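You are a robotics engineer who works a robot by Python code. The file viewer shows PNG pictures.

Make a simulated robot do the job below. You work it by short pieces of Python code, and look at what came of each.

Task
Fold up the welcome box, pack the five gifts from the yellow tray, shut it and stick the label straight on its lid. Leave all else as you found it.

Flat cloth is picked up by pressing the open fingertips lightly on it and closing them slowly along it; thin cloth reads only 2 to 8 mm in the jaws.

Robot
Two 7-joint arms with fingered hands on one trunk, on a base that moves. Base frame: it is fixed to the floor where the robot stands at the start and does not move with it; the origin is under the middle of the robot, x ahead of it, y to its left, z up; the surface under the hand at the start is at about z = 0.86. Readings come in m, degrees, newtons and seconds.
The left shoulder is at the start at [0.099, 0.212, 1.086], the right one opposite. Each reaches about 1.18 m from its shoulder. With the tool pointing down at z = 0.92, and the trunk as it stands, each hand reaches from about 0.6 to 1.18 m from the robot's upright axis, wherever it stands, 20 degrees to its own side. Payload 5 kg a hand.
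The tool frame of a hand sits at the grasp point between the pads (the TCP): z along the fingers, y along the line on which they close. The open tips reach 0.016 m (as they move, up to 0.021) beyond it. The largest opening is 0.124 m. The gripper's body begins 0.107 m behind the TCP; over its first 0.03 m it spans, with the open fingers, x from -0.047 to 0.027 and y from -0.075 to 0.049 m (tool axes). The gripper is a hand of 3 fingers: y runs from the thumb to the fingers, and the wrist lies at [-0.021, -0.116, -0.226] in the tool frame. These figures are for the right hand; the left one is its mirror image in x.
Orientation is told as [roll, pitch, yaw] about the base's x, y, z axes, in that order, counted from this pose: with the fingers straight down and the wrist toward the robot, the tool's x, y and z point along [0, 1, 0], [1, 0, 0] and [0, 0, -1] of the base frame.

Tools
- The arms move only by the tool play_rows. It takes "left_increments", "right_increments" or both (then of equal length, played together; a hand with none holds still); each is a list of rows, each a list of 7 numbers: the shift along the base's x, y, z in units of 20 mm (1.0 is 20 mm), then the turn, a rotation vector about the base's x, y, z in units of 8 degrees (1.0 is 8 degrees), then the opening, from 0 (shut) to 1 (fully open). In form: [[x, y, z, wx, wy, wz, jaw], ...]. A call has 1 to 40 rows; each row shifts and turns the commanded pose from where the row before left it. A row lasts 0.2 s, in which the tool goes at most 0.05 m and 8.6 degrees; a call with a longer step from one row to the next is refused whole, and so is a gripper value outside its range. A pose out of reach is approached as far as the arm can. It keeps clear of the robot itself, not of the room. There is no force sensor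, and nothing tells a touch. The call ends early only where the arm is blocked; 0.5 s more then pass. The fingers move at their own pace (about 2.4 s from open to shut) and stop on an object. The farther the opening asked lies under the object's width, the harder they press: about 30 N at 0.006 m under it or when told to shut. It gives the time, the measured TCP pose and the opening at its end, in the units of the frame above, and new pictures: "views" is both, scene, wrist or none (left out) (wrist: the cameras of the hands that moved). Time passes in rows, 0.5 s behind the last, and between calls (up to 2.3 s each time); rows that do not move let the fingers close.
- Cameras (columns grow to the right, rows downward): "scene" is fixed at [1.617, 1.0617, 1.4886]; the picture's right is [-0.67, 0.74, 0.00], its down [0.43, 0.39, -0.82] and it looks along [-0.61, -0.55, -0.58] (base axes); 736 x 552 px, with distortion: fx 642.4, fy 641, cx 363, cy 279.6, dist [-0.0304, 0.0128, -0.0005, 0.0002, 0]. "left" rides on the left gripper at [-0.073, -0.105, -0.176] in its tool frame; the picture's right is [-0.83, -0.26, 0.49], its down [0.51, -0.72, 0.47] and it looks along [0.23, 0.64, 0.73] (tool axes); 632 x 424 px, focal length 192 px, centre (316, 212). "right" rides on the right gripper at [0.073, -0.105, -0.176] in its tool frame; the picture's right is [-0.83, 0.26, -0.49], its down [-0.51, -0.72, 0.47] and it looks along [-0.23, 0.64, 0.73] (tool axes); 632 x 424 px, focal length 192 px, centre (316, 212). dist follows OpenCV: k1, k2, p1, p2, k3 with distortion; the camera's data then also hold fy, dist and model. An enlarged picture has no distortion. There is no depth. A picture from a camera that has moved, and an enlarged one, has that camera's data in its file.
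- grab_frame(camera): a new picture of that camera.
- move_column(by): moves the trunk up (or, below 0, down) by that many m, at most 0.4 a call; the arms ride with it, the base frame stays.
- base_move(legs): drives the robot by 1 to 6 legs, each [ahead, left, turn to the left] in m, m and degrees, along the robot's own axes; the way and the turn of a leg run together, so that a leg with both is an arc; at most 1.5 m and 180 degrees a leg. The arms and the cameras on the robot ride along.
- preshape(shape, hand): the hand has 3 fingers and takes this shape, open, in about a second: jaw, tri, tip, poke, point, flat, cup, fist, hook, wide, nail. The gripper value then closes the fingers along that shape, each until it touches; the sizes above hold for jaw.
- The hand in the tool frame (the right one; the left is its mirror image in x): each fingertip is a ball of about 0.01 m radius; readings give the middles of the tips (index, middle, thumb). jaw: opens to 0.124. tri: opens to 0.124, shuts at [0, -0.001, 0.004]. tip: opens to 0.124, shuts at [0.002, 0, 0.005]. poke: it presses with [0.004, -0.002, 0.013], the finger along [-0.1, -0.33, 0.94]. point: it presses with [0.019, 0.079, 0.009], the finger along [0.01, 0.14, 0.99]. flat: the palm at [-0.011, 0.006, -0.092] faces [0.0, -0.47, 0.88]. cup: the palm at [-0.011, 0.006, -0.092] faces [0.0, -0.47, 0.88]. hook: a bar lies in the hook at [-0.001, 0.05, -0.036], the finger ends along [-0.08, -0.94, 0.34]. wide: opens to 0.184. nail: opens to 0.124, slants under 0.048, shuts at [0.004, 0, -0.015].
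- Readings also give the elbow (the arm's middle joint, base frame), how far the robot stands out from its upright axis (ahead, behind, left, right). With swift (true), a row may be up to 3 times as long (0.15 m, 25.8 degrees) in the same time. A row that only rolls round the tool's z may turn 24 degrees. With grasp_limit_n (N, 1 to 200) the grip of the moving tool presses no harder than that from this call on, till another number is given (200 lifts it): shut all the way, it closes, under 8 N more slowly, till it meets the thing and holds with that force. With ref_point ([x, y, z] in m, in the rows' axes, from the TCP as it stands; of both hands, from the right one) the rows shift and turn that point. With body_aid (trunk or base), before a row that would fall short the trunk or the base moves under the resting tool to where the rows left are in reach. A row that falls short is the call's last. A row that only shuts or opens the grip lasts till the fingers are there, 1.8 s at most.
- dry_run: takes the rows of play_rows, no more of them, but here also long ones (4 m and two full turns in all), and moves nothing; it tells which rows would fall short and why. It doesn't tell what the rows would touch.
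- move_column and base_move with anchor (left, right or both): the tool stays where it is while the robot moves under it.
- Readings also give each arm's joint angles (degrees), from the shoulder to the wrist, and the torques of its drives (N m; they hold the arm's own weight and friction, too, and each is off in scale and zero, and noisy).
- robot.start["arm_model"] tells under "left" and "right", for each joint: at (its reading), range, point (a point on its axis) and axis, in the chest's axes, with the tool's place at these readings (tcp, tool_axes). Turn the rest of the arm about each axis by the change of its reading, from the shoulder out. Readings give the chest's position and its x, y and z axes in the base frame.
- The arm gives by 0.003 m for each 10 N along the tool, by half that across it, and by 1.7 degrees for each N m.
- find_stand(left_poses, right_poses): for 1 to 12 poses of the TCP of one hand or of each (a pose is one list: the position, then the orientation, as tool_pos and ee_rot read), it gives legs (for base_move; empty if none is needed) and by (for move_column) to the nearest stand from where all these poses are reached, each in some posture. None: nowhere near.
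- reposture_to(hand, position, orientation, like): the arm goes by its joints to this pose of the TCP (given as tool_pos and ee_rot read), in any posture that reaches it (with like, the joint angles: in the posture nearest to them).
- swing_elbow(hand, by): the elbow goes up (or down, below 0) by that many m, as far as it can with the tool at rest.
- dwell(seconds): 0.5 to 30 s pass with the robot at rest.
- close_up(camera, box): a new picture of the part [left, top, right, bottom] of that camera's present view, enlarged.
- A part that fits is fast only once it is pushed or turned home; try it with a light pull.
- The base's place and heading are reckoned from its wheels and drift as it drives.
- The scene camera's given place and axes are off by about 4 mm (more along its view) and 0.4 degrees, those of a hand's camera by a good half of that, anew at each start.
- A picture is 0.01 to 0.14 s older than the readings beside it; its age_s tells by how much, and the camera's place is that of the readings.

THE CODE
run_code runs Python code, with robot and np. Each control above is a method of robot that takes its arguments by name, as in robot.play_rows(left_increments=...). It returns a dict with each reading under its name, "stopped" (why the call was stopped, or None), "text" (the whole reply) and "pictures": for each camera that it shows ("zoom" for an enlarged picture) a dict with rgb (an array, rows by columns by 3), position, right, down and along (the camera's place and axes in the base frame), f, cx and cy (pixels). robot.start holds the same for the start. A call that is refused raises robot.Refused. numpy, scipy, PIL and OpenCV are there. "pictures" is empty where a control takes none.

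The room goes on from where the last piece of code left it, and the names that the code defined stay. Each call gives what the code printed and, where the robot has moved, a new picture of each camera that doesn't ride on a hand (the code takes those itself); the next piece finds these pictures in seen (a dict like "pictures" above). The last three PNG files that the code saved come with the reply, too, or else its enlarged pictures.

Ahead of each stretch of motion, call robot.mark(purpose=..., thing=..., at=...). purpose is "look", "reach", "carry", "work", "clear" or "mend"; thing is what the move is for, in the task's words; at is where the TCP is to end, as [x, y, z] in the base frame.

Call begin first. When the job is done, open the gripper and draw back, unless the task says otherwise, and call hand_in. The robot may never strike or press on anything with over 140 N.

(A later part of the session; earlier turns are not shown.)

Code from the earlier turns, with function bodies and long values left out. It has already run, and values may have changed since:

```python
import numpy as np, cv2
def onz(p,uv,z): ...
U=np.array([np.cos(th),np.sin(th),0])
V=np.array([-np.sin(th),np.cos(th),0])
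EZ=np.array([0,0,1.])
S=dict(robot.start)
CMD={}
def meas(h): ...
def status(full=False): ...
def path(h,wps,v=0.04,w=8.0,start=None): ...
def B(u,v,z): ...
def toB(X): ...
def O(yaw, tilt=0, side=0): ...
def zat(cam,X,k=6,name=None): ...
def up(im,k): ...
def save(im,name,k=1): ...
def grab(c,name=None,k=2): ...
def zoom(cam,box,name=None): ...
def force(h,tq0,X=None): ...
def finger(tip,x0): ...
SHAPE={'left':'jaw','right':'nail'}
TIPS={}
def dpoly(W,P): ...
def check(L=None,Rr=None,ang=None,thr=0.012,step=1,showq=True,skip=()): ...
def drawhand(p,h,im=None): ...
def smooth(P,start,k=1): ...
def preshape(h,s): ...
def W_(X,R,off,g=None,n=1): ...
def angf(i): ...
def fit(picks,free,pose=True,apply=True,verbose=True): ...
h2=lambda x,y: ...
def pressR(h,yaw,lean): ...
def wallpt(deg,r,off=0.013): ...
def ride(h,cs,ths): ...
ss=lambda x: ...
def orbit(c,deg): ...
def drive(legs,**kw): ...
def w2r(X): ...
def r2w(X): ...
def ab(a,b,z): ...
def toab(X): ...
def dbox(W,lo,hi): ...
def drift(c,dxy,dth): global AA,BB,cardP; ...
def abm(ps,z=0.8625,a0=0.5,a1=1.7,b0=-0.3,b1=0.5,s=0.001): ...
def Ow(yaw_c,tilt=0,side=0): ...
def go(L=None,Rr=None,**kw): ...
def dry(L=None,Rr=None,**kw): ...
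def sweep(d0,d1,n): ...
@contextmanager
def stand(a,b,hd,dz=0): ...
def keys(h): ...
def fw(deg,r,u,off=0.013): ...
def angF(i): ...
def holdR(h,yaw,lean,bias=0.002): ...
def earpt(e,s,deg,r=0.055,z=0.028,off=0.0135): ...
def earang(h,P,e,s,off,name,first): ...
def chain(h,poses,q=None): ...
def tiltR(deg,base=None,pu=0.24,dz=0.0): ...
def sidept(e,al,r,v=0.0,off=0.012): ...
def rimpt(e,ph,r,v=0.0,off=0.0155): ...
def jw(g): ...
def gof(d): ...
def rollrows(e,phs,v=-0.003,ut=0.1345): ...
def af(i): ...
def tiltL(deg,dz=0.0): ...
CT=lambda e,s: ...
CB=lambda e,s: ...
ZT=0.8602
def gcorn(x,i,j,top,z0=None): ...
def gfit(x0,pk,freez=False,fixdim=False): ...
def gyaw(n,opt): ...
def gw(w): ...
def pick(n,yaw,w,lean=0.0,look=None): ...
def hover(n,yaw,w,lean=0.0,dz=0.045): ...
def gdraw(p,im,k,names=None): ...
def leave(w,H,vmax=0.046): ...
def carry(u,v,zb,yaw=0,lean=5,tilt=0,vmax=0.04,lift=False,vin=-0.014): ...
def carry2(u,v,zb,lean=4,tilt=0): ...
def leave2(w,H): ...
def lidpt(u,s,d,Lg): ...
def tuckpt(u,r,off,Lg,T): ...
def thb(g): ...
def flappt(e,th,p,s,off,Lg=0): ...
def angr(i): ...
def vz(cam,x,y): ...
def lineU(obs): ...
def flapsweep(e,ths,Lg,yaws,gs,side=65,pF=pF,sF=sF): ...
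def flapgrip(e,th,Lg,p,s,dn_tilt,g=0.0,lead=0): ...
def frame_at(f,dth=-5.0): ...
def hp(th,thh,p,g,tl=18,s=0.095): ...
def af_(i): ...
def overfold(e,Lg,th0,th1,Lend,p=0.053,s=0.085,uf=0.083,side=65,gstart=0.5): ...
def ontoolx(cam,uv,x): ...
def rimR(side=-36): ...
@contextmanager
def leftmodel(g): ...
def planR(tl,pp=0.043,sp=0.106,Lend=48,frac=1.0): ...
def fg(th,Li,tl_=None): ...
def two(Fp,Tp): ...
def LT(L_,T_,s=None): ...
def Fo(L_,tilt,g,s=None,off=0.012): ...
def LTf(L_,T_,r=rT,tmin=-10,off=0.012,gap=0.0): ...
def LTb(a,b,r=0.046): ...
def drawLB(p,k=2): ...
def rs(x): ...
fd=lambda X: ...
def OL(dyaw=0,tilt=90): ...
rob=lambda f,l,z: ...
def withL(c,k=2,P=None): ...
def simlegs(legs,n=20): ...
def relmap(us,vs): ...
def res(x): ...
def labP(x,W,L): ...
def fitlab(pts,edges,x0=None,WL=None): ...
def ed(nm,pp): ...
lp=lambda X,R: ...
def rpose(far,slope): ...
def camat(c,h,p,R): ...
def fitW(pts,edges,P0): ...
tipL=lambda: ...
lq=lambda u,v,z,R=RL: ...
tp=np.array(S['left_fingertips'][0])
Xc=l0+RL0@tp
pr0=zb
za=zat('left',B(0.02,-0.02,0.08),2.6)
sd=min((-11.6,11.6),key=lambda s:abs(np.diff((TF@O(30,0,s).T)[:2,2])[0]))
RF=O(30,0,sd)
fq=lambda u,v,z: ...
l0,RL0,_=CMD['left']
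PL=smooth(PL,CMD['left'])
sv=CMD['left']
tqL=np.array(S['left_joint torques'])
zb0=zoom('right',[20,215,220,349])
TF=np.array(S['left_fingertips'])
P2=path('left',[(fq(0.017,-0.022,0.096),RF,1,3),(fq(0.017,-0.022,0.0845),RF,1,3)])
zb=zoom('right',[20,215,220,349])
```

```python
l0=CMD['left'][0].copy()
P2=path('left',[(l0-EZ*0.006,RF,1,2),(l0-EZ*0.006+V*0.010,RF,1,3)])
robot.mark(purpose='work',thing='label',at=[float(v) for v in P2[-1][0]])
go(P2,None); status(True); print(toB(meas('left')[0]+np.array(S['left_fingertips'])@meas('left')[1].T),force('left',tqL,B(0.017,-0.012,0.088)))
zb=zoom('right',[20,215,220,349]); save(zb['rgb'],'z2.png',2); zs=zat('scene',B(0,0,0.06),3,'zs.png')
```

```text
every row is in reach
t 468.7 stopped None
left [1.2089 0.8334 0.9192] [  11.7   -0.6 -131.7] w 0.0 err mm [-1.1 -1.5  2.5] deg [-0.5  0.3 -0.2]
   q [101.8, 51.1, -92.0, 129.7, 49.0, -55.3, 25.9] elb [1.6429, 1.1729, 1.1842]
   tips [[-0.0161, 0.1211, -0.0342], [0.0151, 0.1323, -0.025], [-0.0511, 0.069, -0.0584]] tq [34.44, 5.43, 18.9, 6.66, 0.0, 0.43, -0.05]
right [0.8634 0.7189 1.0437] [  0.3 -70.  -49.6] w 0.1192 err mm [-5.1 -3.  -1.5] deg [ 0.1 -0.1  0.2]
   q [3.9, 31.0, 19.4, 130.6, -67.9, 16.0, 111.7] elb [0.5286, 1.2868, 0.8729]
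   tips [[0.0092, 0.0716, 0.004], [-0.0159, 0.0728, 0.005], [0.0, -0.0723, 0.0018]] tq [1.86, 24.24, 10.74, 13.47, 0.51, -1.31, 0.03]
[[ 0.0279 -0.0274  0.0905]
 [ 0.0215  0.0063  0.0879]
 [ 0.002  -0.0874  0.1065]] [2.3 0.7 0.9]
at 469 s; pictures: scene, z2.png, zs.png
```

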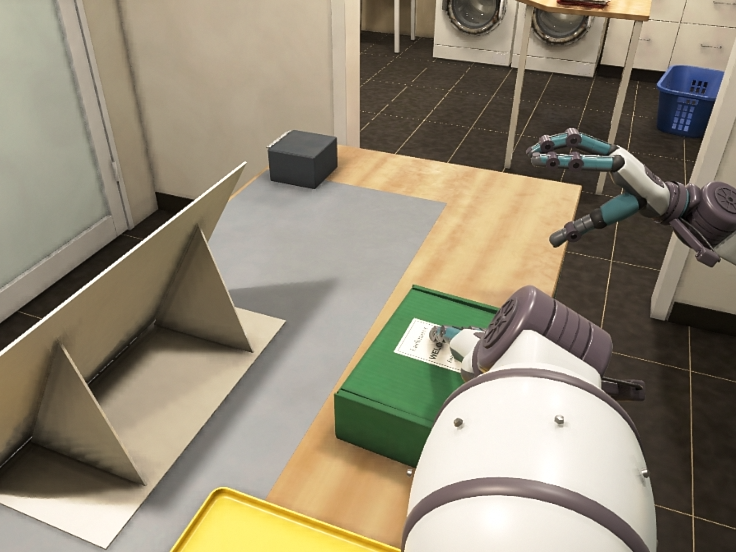

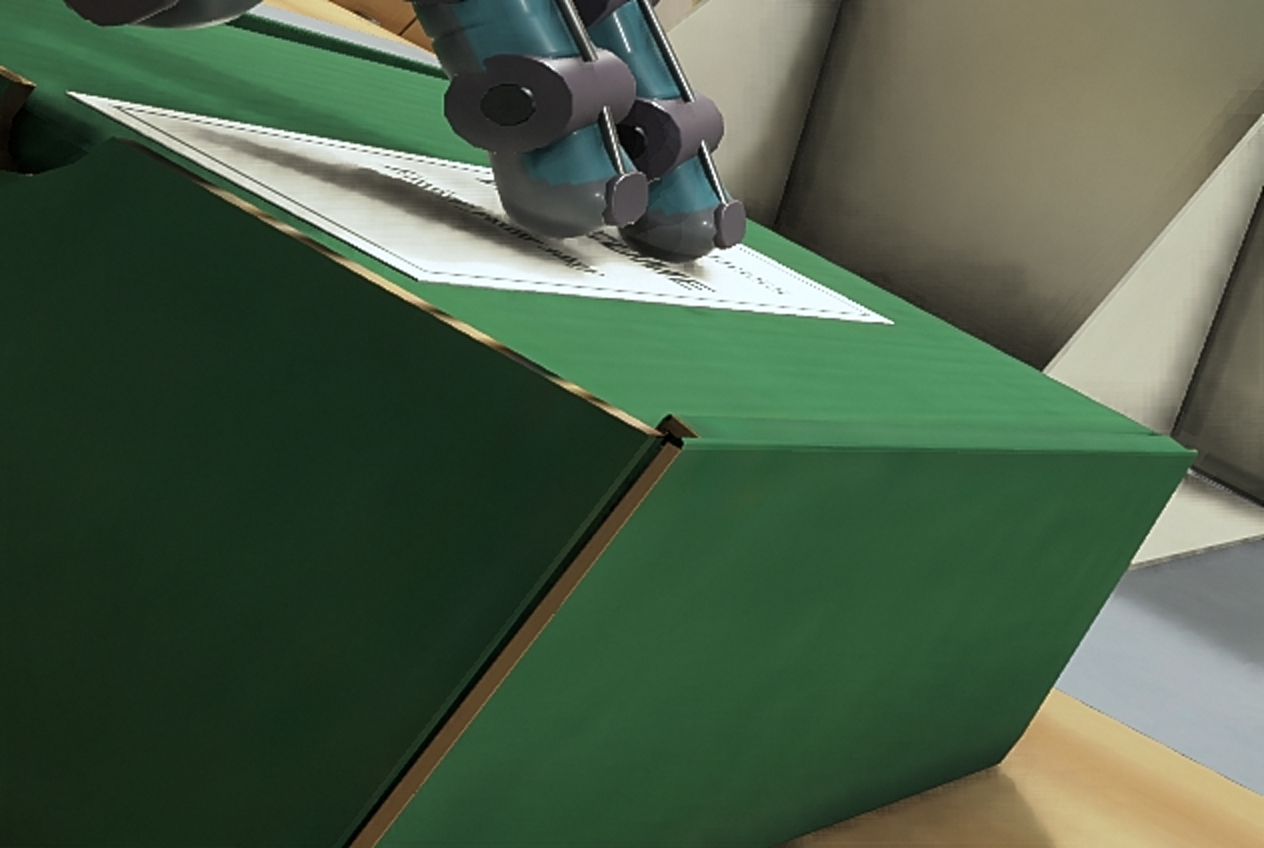

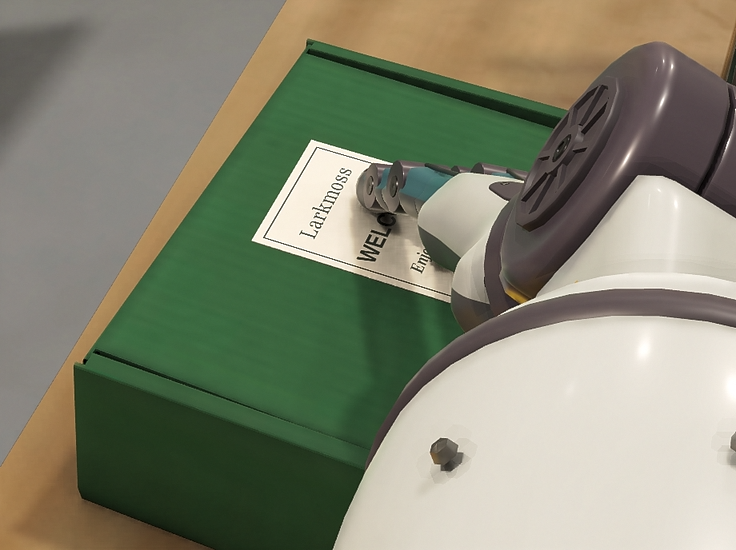

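```python
l0=CMD['left'][0].copy()
P2=path('left',[(l0-EZ*0.005+V*0.008,RF,1,2),(l0-EZ*0.008+V*0.030,RF,1,3)])
robot.mark(purpose='work',thing='label',at=[float(v) for v in P2[-1][0]])
go(P2,None); status(True); print(toB(meas('left')[0]+np.array(S['left_fingertips'])@meas('left')[1].T),force('left',tqL,B(0.017,0.018,0.088)))
zb=zoom('right',[20,215,220,349]); save(zb['rgb'],'z2.png',2); zs=zat('scene',B(0,0,0.06),3,'zs.png')
```

```text
every row is in reach
t 470.2 stopped None
left [1.2179 0.8071 0.9155] [  11.8   -2.3 -132.5] w 0.0 err mm [-1.6  0.6  6.8] deg [-1.8  1.4 -1. ]
   q [101.2, 50.9, -91.5, 125.9, 50.2, -51.5, 22.3] elb [1.6411, 1.1733, 1.1788]
   tips [[-0.0176, 0.1206, -0.0309], [0.0151, 0.1323, -0.025], [-0.0511, 0.069, -0.0584]] tq [30.73, 8.28, 15.94, 3.42, -0.06, -1.16, -0.04]
right [0.8626 0.7203 1.0445] [  0.2 -70.1 -49.6] w 0.1192 err mm [-5.9 -1.6 -0.7] deg [-0.  -0.1  0.1]
   q [3.8, 31.0, 19.4, 130.5, -67.9, 16.1, 111.7] elb [0.5286, 1.2868, 0.8729]
   tips [[0.0092, 0.0716, 0.004], [-0.0159, 0.0728, 0.005], [0.0, -0.0723, 0.0018]] tq [2.29, 24.33, 10.66, 13.5, 0.53, -1.2, -0.04]
[[ 0.0274 -0.0026  0.0868]
 [ 0.0215  0.0321  0.0881]
 [ 0.0003 -0.0616  0.1047]] [ 3.3 -2.2  6.9]
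at 470 s; pictures: scene, z2.png, zs.png
```

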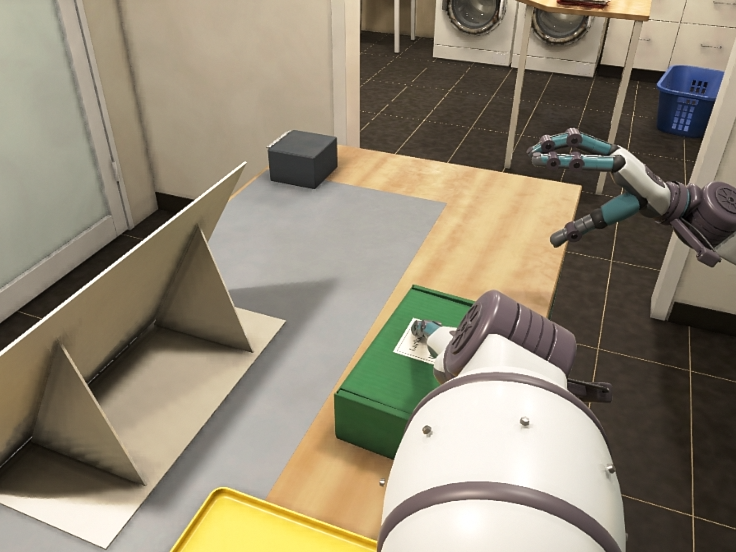

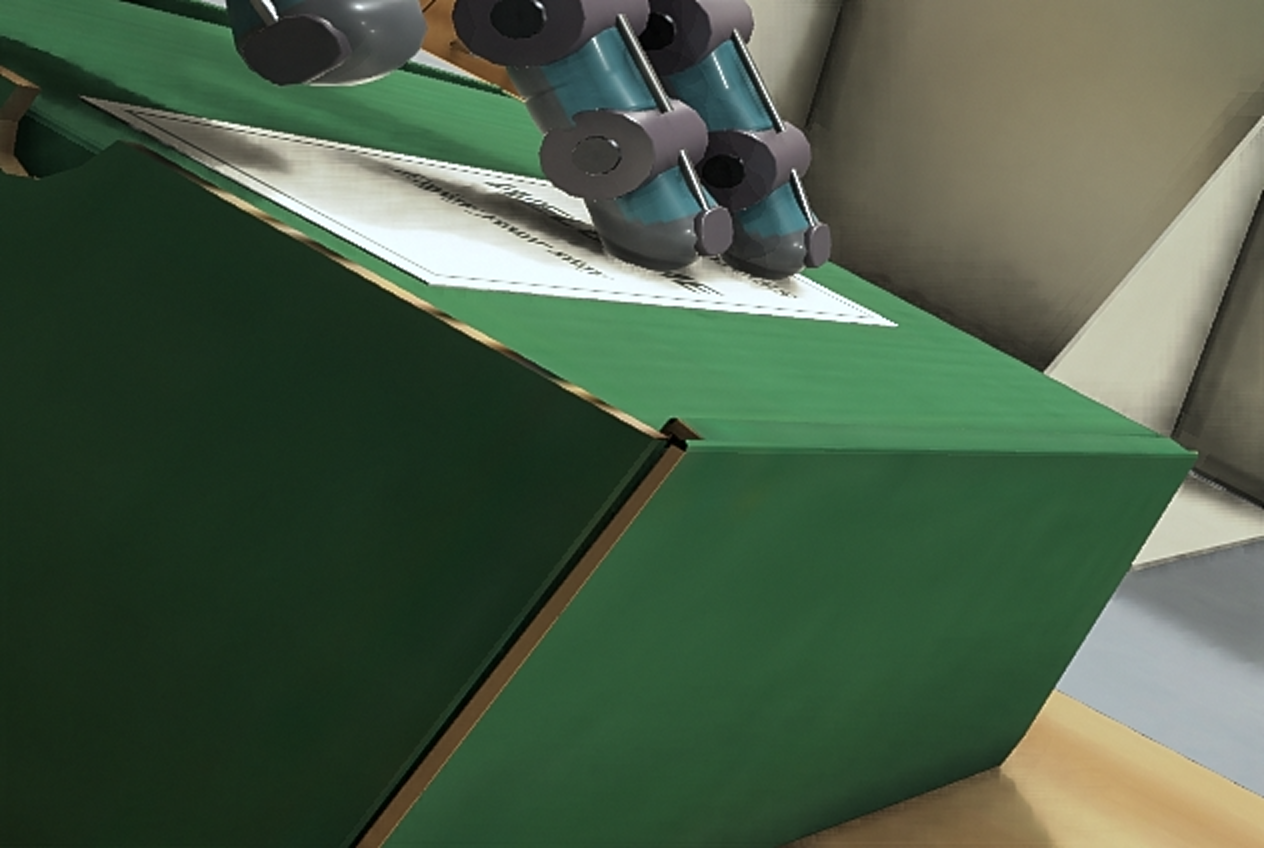

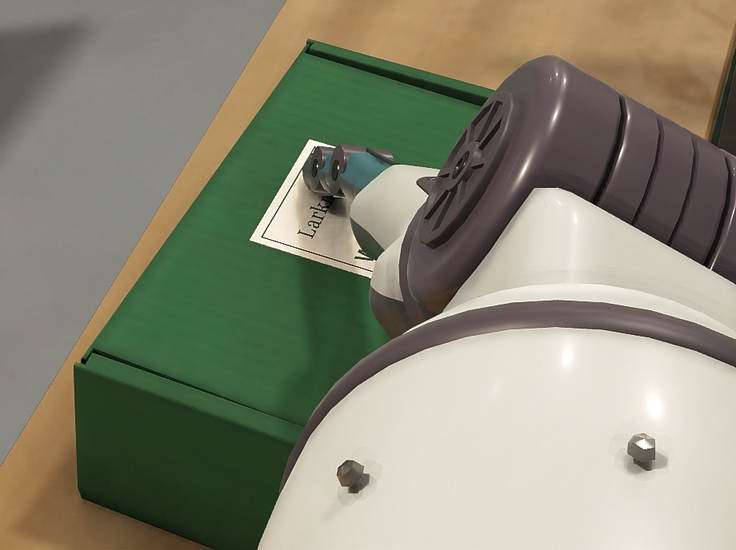

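```python
l0=CMD['left'][0].copy()
Pd=path('left',[(l0+EZ*0.024-V*0.004,RF,1,2),(l0+EZ*0.022-V*0.053-U*0.004,RF,1,2),(l0+EZ*0.003-V*0.055-U*0.005,RF,1,3),(None,None,1,1)])
check(Pd,None,thr=0.005)
robot.mark(purpose='work',thing='label',at=[float(v) for v in Pd[-1][0]])
go(Pd,None); print(toB(meas('left')[0]+np.array(S['left_fingertips'])@meas('left')[1].T),force('left',tqL,B(0.017,-0.04,0.088)))
zb=zoom('right',[20,215,220,349]); save(zb['rgb'],'z2.png',2)
l1=CMD['left'][0].copy(); RE=O(65,15,-12)
Pu=path('left',[(l1+EZ*0.035+V*0.005,RF,1,2),(B(-0.18,-0.01,0.225),RE,1,6)]); Pu=smooth(Pu,CMD['left'])
check(Pu,None,thr=0.03)
robot.mark(purpose='clear',thing='welcome box',at=[float(v) for v in Pu[-1][0]])
go(Pu,None); preshape('left','jaw'); status()
pl=grab('left','l.png',2); pr=grab('right'); zb2=zoom('right',[0,190,240,390]); save(zb2['rgb'],'z3.png',2)
```

```text
('left', 'L') rows 0-7 min -10 mm at 5 idx3 ['idx3', 'mid3']
left 8 q [101.  52. -92. 133.  47. -57.  28.] elbowB [-0.6144 -0.264   0.3183]
every row is in reach
[[ 0.0201 -0.0543  0.0849]
 [ 0.015  -0.0192  0.0869]
 [-0.0046 -0.1137  0.1021]] [-0.3  1.   5.2]
('left', 'F') rows 0-0 min 21 mm at 0 idx3 ['idx3']
('left', 'L') rows 0-1 min 0 mm at 0 idx3 ['idx3']
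('left', 'T') rows 0-1 min 14 mm at 0 idx3 ['idx3']
left 8 q [107.  68. -81. 131.  57. -49.  57.] elbowB [-0.6893 -0.3601  0.3799]
every row is in reach
left jaw [[-0.0087, 0.0732, 0.0024], [0.0152, 0.0744, 0.0044], [-0.0109, -0.0632, 0.0049]] 0.1179
t 475.3 stopped None
left [1.3107 0.8064 1.083 ] [-12.3 -14.7 -93.6] w 0.1179 err mm [-3.5 -1.3 -2.2] deg [-0.  -0.1 -0.3]
   q [103.8, 67.2, -76.7, 131.5, 56.7, -50.9, 55.9] elb [1.6863, 1.2962, 1.2249]
right [0.8625 0.7193 1.0436] [  0.3 -70.  -49.5] w 0.1192 err mm [-6.  -2.6 -1.6] deg [ 0.1 -0.1  0.3]
   q [3.8, 30.9, 19.3, 130.5, -67.9, 16.2, 111.6] elb [0.5332, 1.2878, 0.875]
at 476 s; pictures: scene, z2.png, l.png, z3.png
```

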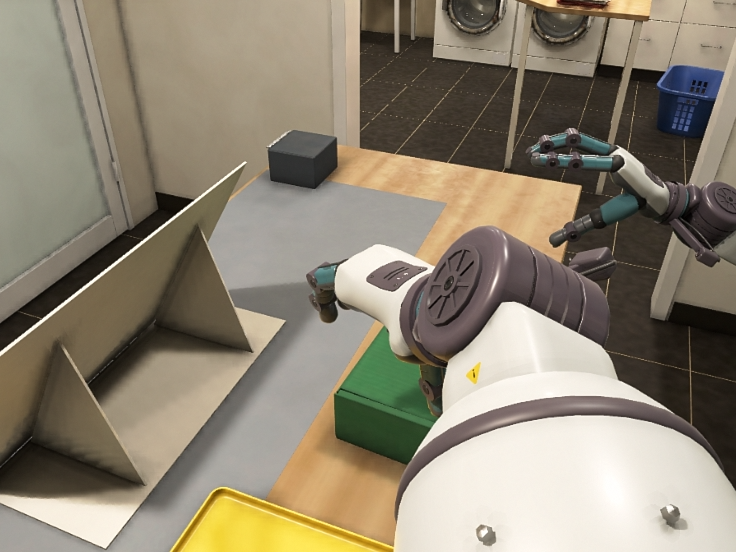

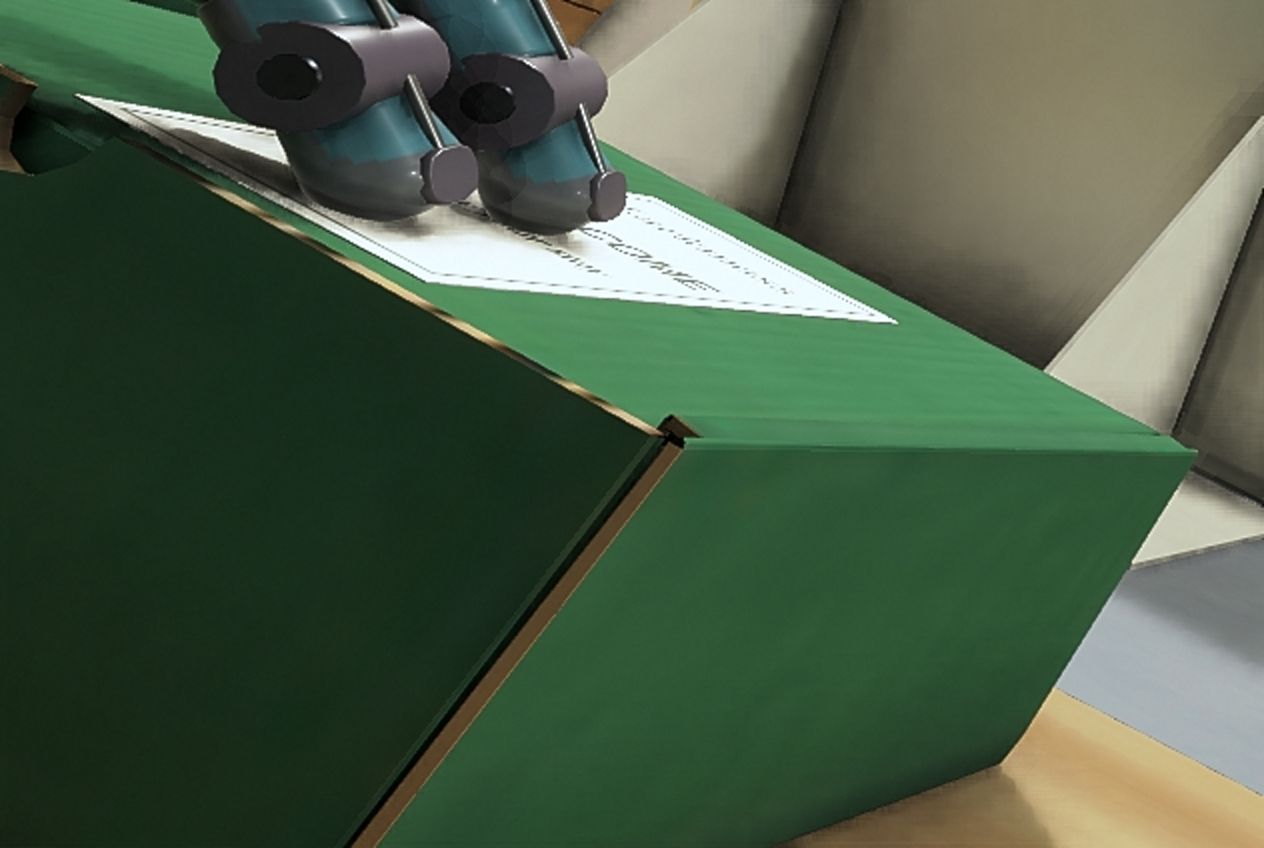

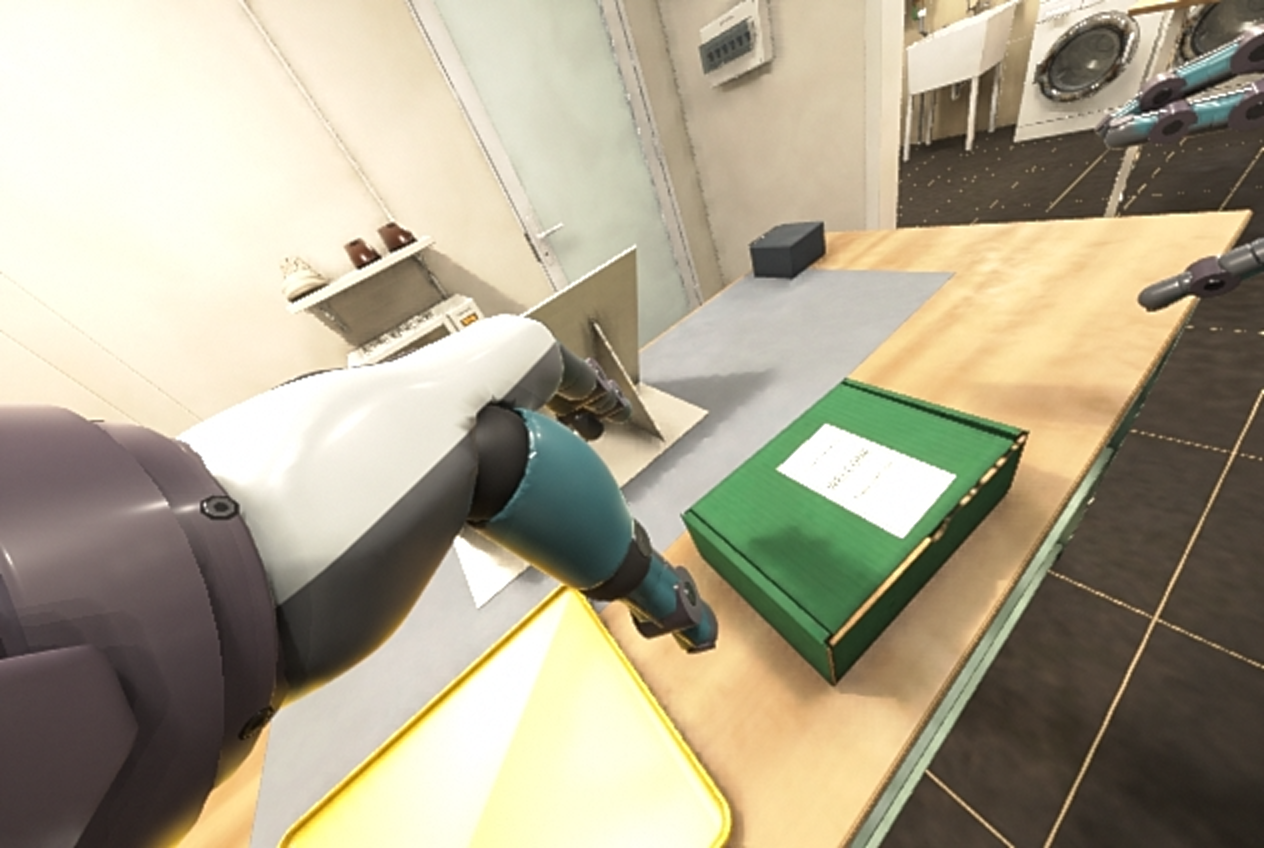

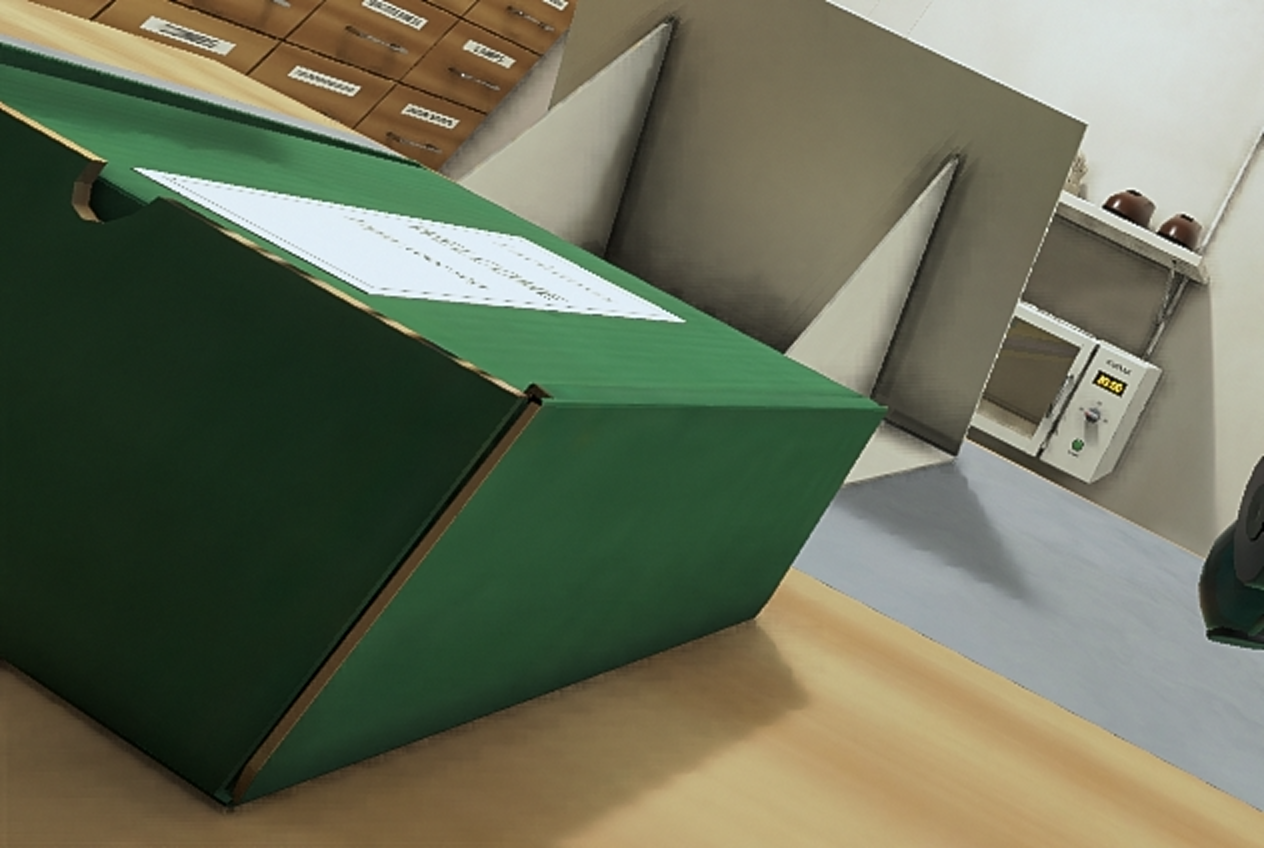

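```python
za=zoom('left',[335,180,525,308]); save(za['rgb'],'z1.png',2)
zb1=zoom('right',[20,215,220,349]); 
a=up(zb0['rgb'],3)[100:560,60:1400]; b=up(zb1['rgb'],3)[100:560,60:1400]; save(np.vstack([a,b]),'z2.png')
print('nail',toB(onz(pr0,h2(686,263),ZT+0.080)))
```

```text
nail [0.0268 0.0069 0.08  ]
at 479 s; pictures: z1.png, z2.png
```

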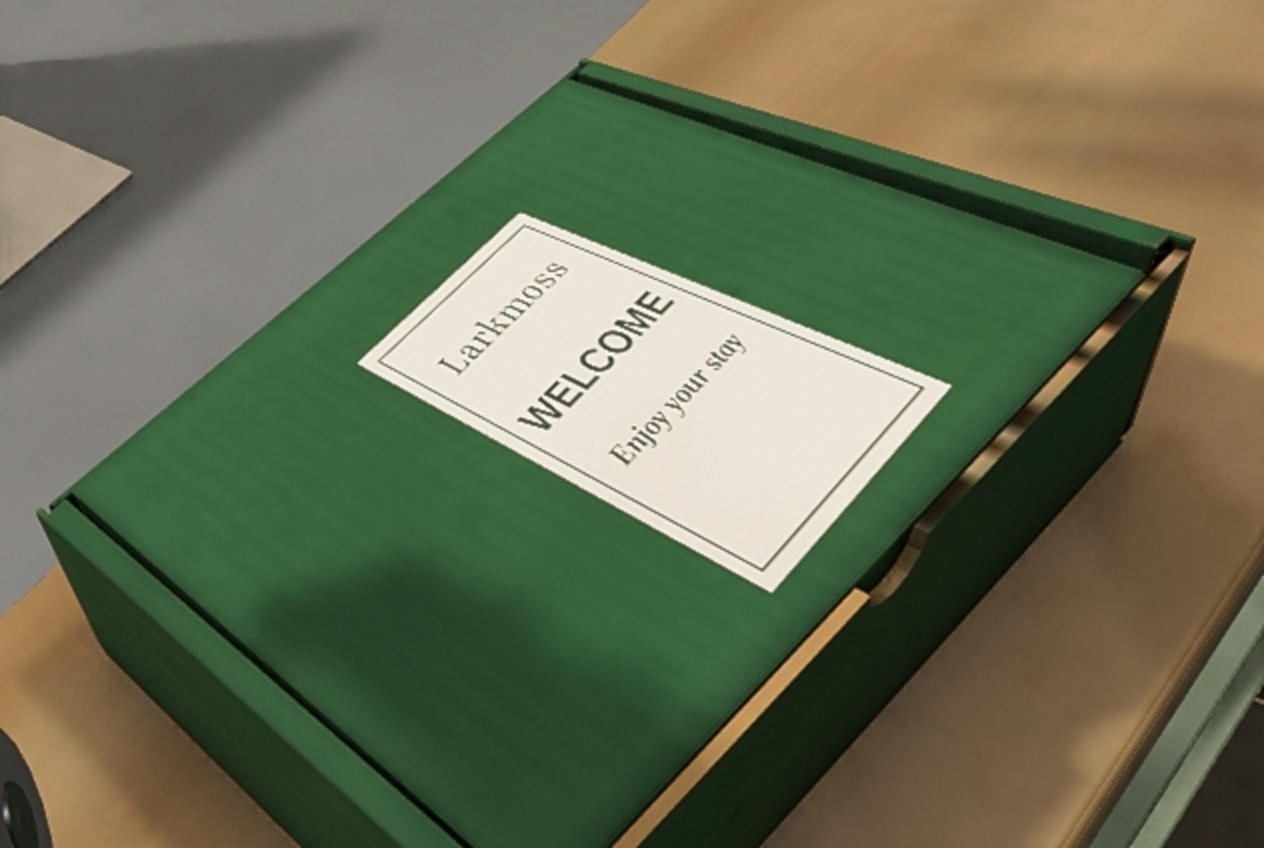

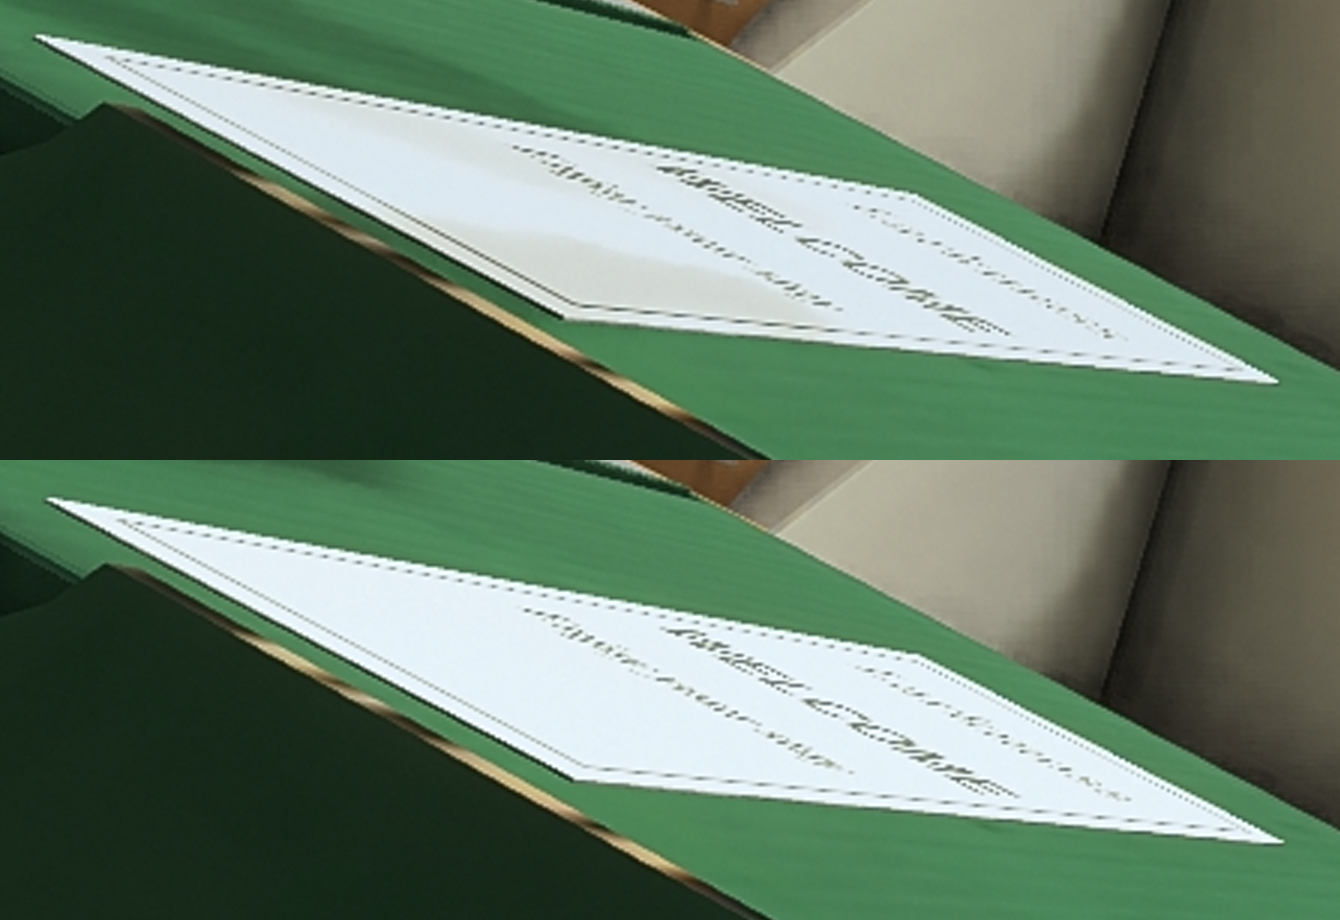

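```python
for nm,uv,z in(('FL',(358,364),.0805),('FR',(520,213),.0805),('NR',(952,385),.078),('NL',(773,593),.078),('lidFL',(72,493),.0805),('lidFR',(567,79),.0805),('lidNR',(1146,271),.0775)): print(nm,toB(onz(za,h2(*uv),ZT+z)).round(4))
robot.mark(purpose='reach',thing='label',at=[float(v) for v in B(-0.034,0.027,0.088)])
preshape('left','poke'); tp=np.array([-0.0055,-0.004,0.0015]); RK=O(15,20,0); kq=lambda u,v,z:B(u,v,z)-RK@tp
PL=path('left',[(kq(-0.06,0.024,0.125),RK,1,6),(kq(-0.036,0.027,0.096),RK,1,2),(kq(-0.034,0.027,0.0875),RK,1,2)]); PL=smooth(PL,CMD['left'])
check(PL,None,thr=0.015); tqL=np.array(S['left_joint torques'])
go(PL,None); status(True); print('tip',toB(tipL()))
zb=zoom('right',[80,225,186,296]); save(zb['rgb'],'z2.png',2); za=zoom('left',[290,205,450,312]); save(za['rgb'],'z1.png',2)
```

```text
FL [-0.0234  0.0471  0.0805]
FR [0.0531 0.0502 0.0805]
NR [ 0.0571 -0.0646  0.078 ]
NL [-0.0193 -0.0678  0.078 ]
lidFL [-0.1115  0.0777  0.0805]
lidFR [0.1151 0.0782 0.0805]
lidNR [ 0.1145 -0.0772  0.0775]
left poke [[-0.0037, 0.0086, 0.0054], [0.0139, -0.0044, -0.0507], [-0.0147, 0.0, -0.0463]] 0.0003
('left', 'L') rows 8-10 min -5 mm at 10 idx3 ['idx3']
left 11 q [ 97.  48. -84. 107.  99. -33. -27.] elbowB [-0.5848 -0.2396  0.2963]
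every row is in reach
t 483.3 stopped None
left [1.186  0.7178 0.9519] [   0.2  -20.1 -146.7] w 0.0003 err mm [-1.9 -2.2  1.4] deg [-0.2 -0.  -0.1]
   q [98.7, 47.4, -85.3, 107.2, 99.6, -31.6, -27.2] elb [1.6254, 1.1507, 1.1622]
   tips [[-0.0044, 0.0026, 0.0043], [0.0125, -0.0036, -0.0567], [-0.0087, -0.0038, -0.0503]] tq [38.67, 7.04, 21.31, 7.41, 0.75, 0.91, -0.12]
right [0.8623 0.7195 1.0437] [  0.2 -69.9 -49.7] w 0.1192 err mm [-6.2 -2.4 -1.5] deg [ 0.1  0.  -0. ]
   q [3.8, 31.5, 19.3, 130.7, -67.5, 15.6, 111.5] elb [0.5224, 1.2864, 0.8742]
   tips [[0.0092, 0.0716, 0.004], [-0.0159, 0.0728, 0.005], [0.0, -0.0723, 0.0018]] tq [2.03, 24.52, 10.36, 13.36, 0.52, -1.14, -0.07]
tip [-0.0249  0.0314  0.0885]
at 483 s; pictures: scene, z2.png, z1.png
```

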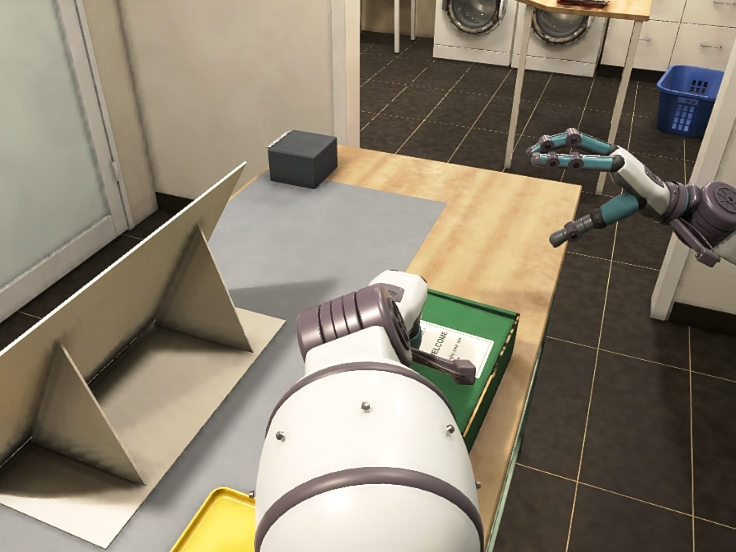

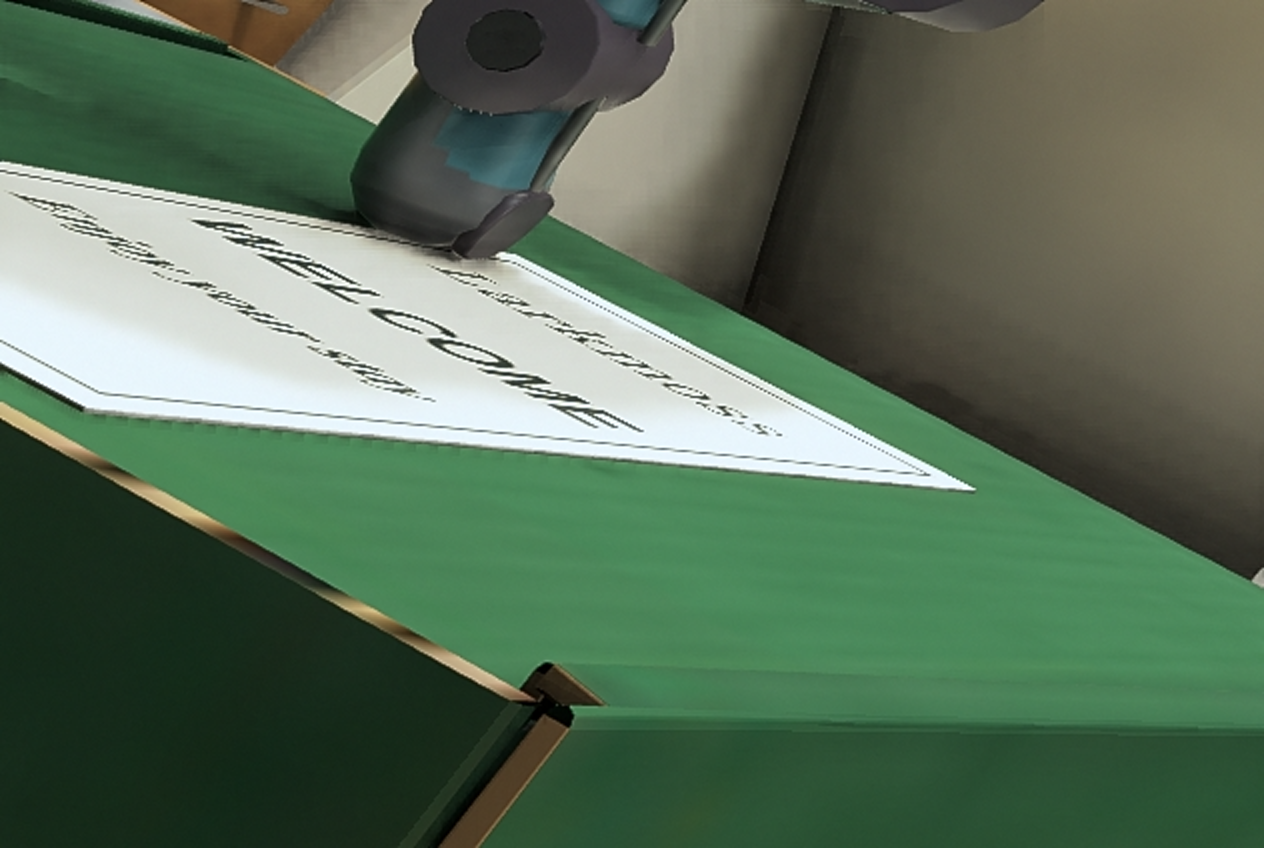

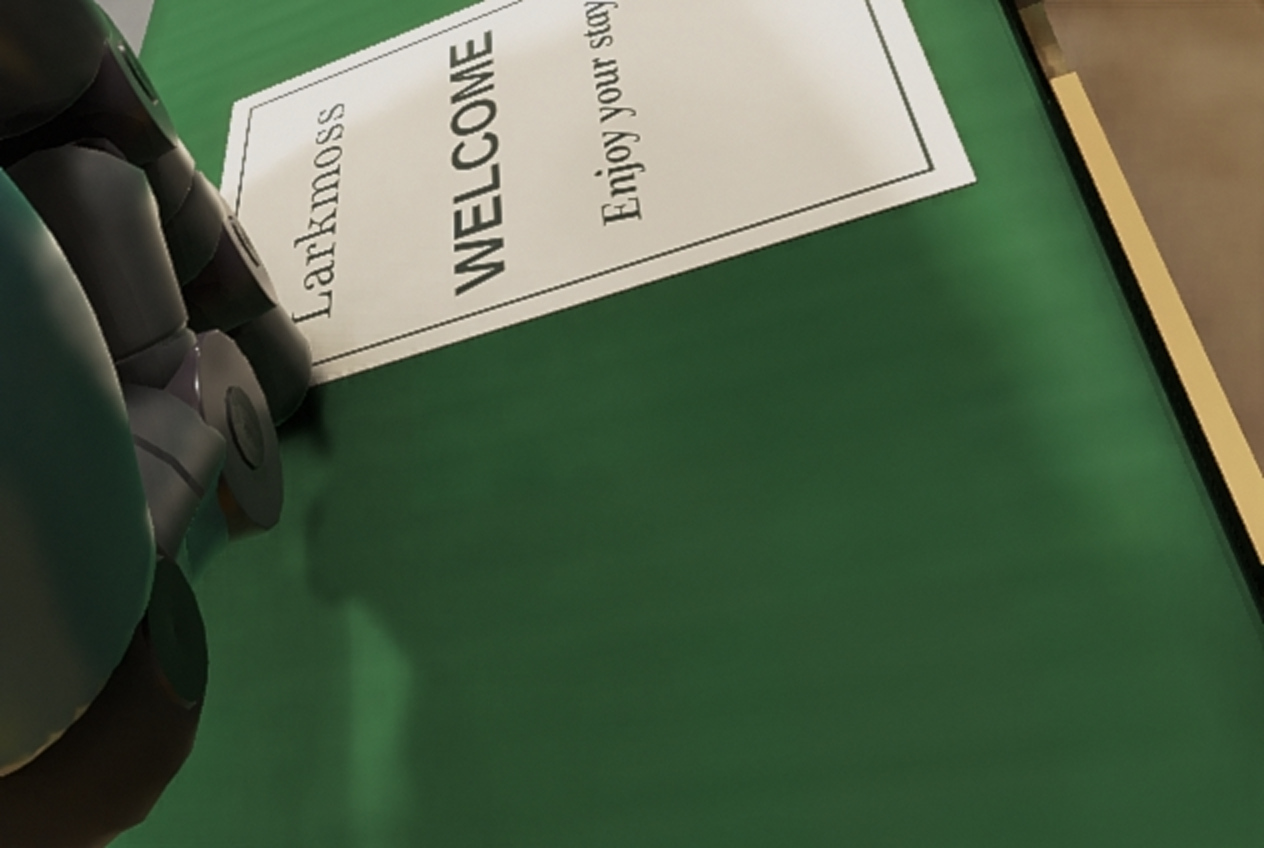

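```python
l0=CMD['left'][0].copy()
PL=path('left',[(l0-U*0.006,RK,1,1),(l0-U*0.0125-EZ*0.002,RK,1,2)])
robot.mark(purpose='work',thing='label',at=[float(v) for v in PL[-1][0]])
go(PL,None); status(True); print('tip',toB(tipL())); tq1=np.array(S['left_joint torques'])
zbA=zoom('right',[80,225,186,296]); save(zbA['rgb'],'z2.png',2); za=zoom('left',[290,205,450,312]); save(za['rgb'],'z1.png',2)
```

```text
every row is in reach
t 484.4 stopped None
left [1.1987 0.7237 0.9512] [   0.3  -20.4 -146.5] w 0.0003 err mm [-1.  -0.2  2.7] deg [-0.5  0.2  0.1]
   q [98.0, 48.6, -84.5, 107.3, 100.9, -32.1, -29.2] elb [1.6316, 1.1621, 1.1595]
   tips [[-0.0039, 0.001, 0.0039], [0.0125, -0.0036, -0.0567], [-0.0087, -0.0038, -0.0503]] tq [37.33, 7.69, 20.59, 6.69, 0.4, 0.47, -0.16]
right [0.8623 0.7195 1.0438] [  0.2 -69.9 -49.7] w 0.1192 err mm [-6.2 -2.4 -1.4] deg [ 0.1  0.  -0. ]
   q [3.8, 31.4, 19.3, 130.7, -67.4, 15.6, 111.5] elb [0.527, 1.2878, 0.8776]
   tips [[0.0092, 0.0716, 0.004], [-0.0159, 0.0728, 0.005], [0.0, -0.0723, 0.0018]] tq [1.63, 25.94, 10.64, 14.17, 0.47, -1.27, 0.06]
tip [-0.0405  0.0299  0.0877]
at 484 s; pictures: scene, z2.png, z1.png
```

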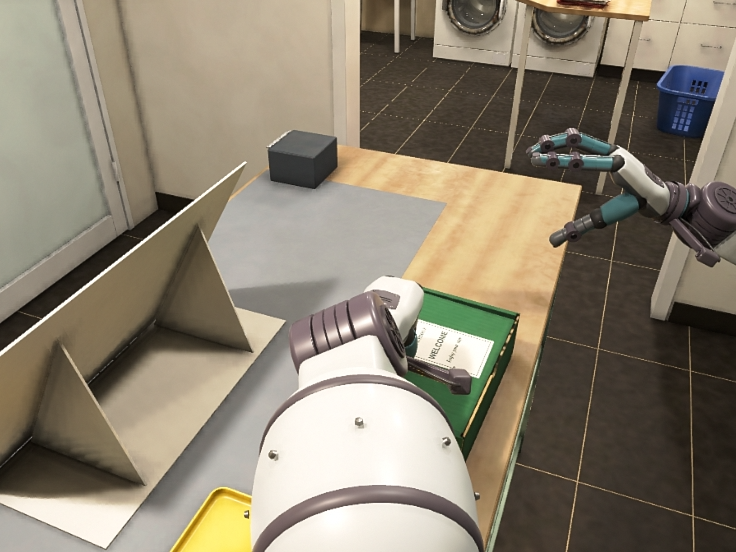

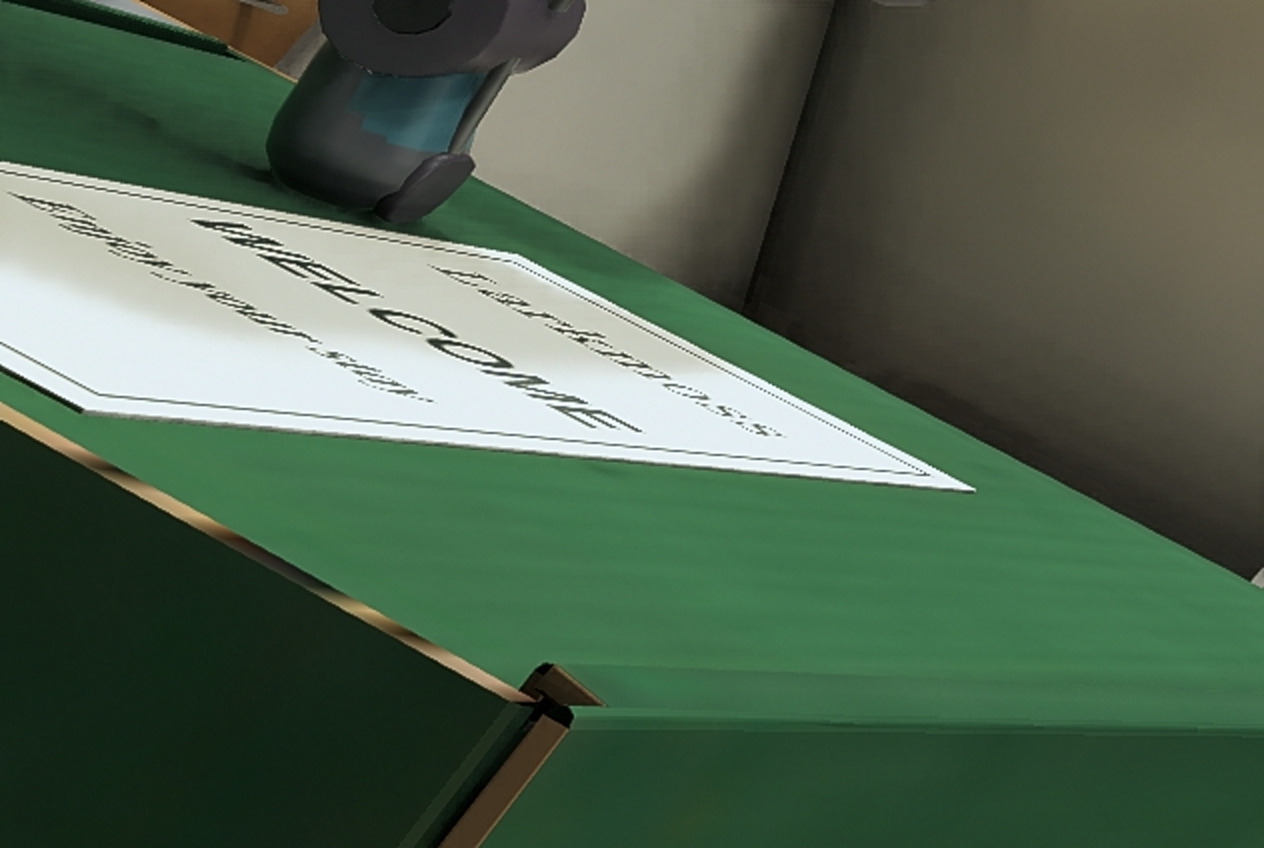

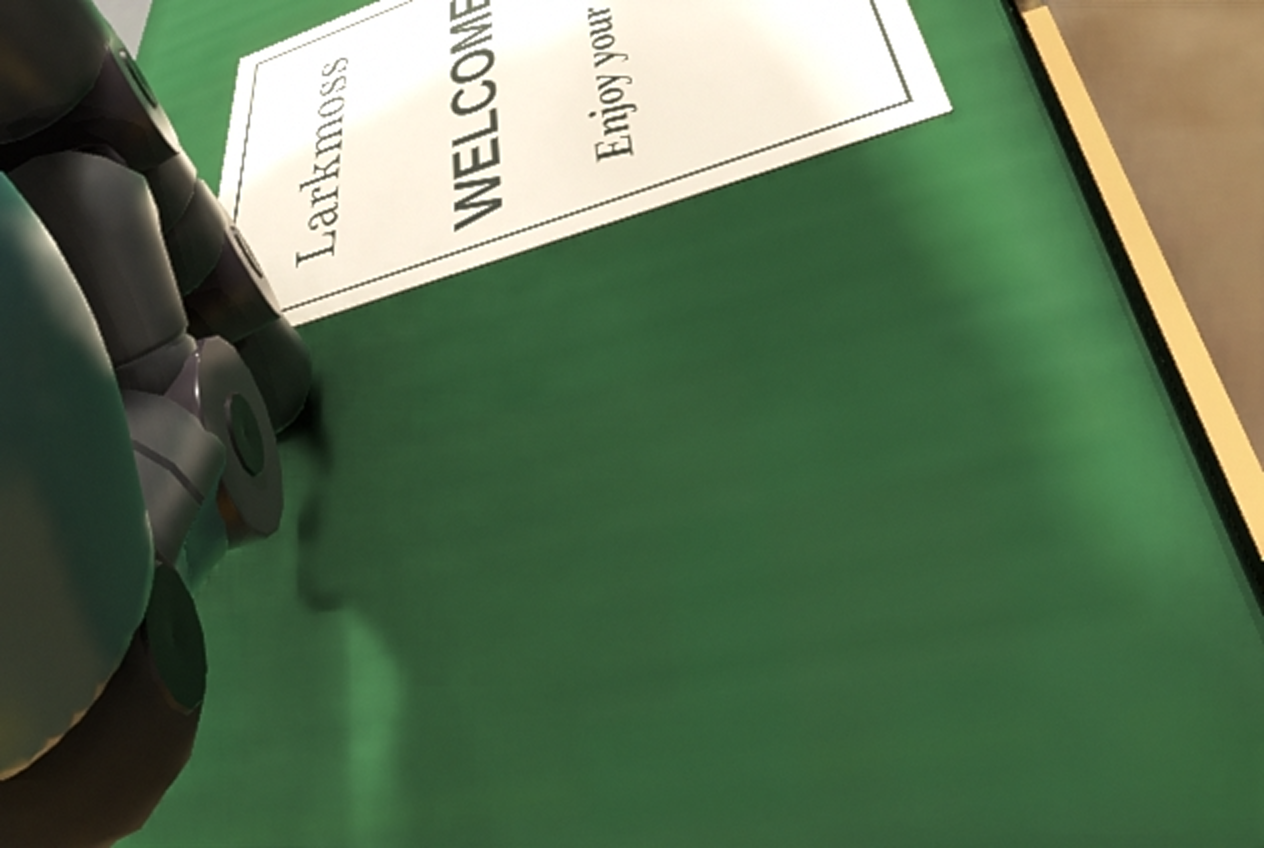

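```python
l0=CMD['left'][0].copy()
PL=path('left',[(l0+U*0.008-EZ*0.0008,RK,1,1),(l0+U*0.018-EZ*0.0008,RK,1,3)])
robot.mark(purpose='work',thing='label',at=[float(v) for v in PL[-1][0]])
go(PL,None); status(True); print('tip',toB(tipL()),force('left',tq1))
zbB=zoom('right',[80,225,186,296]); save(zbB['rgb'],'z2.png',2); za=zoom('left',[290,205,450,312]); save(za['rgb'],'z1.png',2)
```

```text
every row is in reach
t 485.7 stopped None
left [1.1829 0.7172 0.952 ] [   0.3  -20.4 -146.4] w 0.0003 err mm [ 0.3 -1.   4.3] deg [-0.5  0.2  0.2]
   q [98.6, 46.9, -85.7, 106.8, 99.2, -31.2, -26.9] elb [1.6227, 1.1471, 1.1649]
   tips [[-0.0048, -0.0004, 0.004], [0.0125, -0.0036, -0.0567], [-0.0093, -0.0052, -0.0494]] tq [35.29, 3.94, 17.38, 8.02, 0.66, 0.14, -0.15]
right [0.8627 0.72   1.044 ] [  0.1 -70.  -49.5] w 0.1192 err mm [-5.8 -1.9 -1.2] deg [ 0.  -0.   0.1]
   q [3.7, 31.0, 19.2, 130.4, -67.4, 16.0, 111.1] elb [0.5292, 1.2889, 0.8738]
   tips [[0.0092, 0.0716, 0.004], [-0.0159, 0.0728, 0.005], [0.0, -0.0723, 0.0018]] tq [2.88, 24.19, 11.12, 13.59, 0.56, -1.23, -0.04]
tip [-0.0245  0.0299  0.0879] [-4.9  1.   4.8]
at 486 s; pictures: scene, z2.png, z1.png
```

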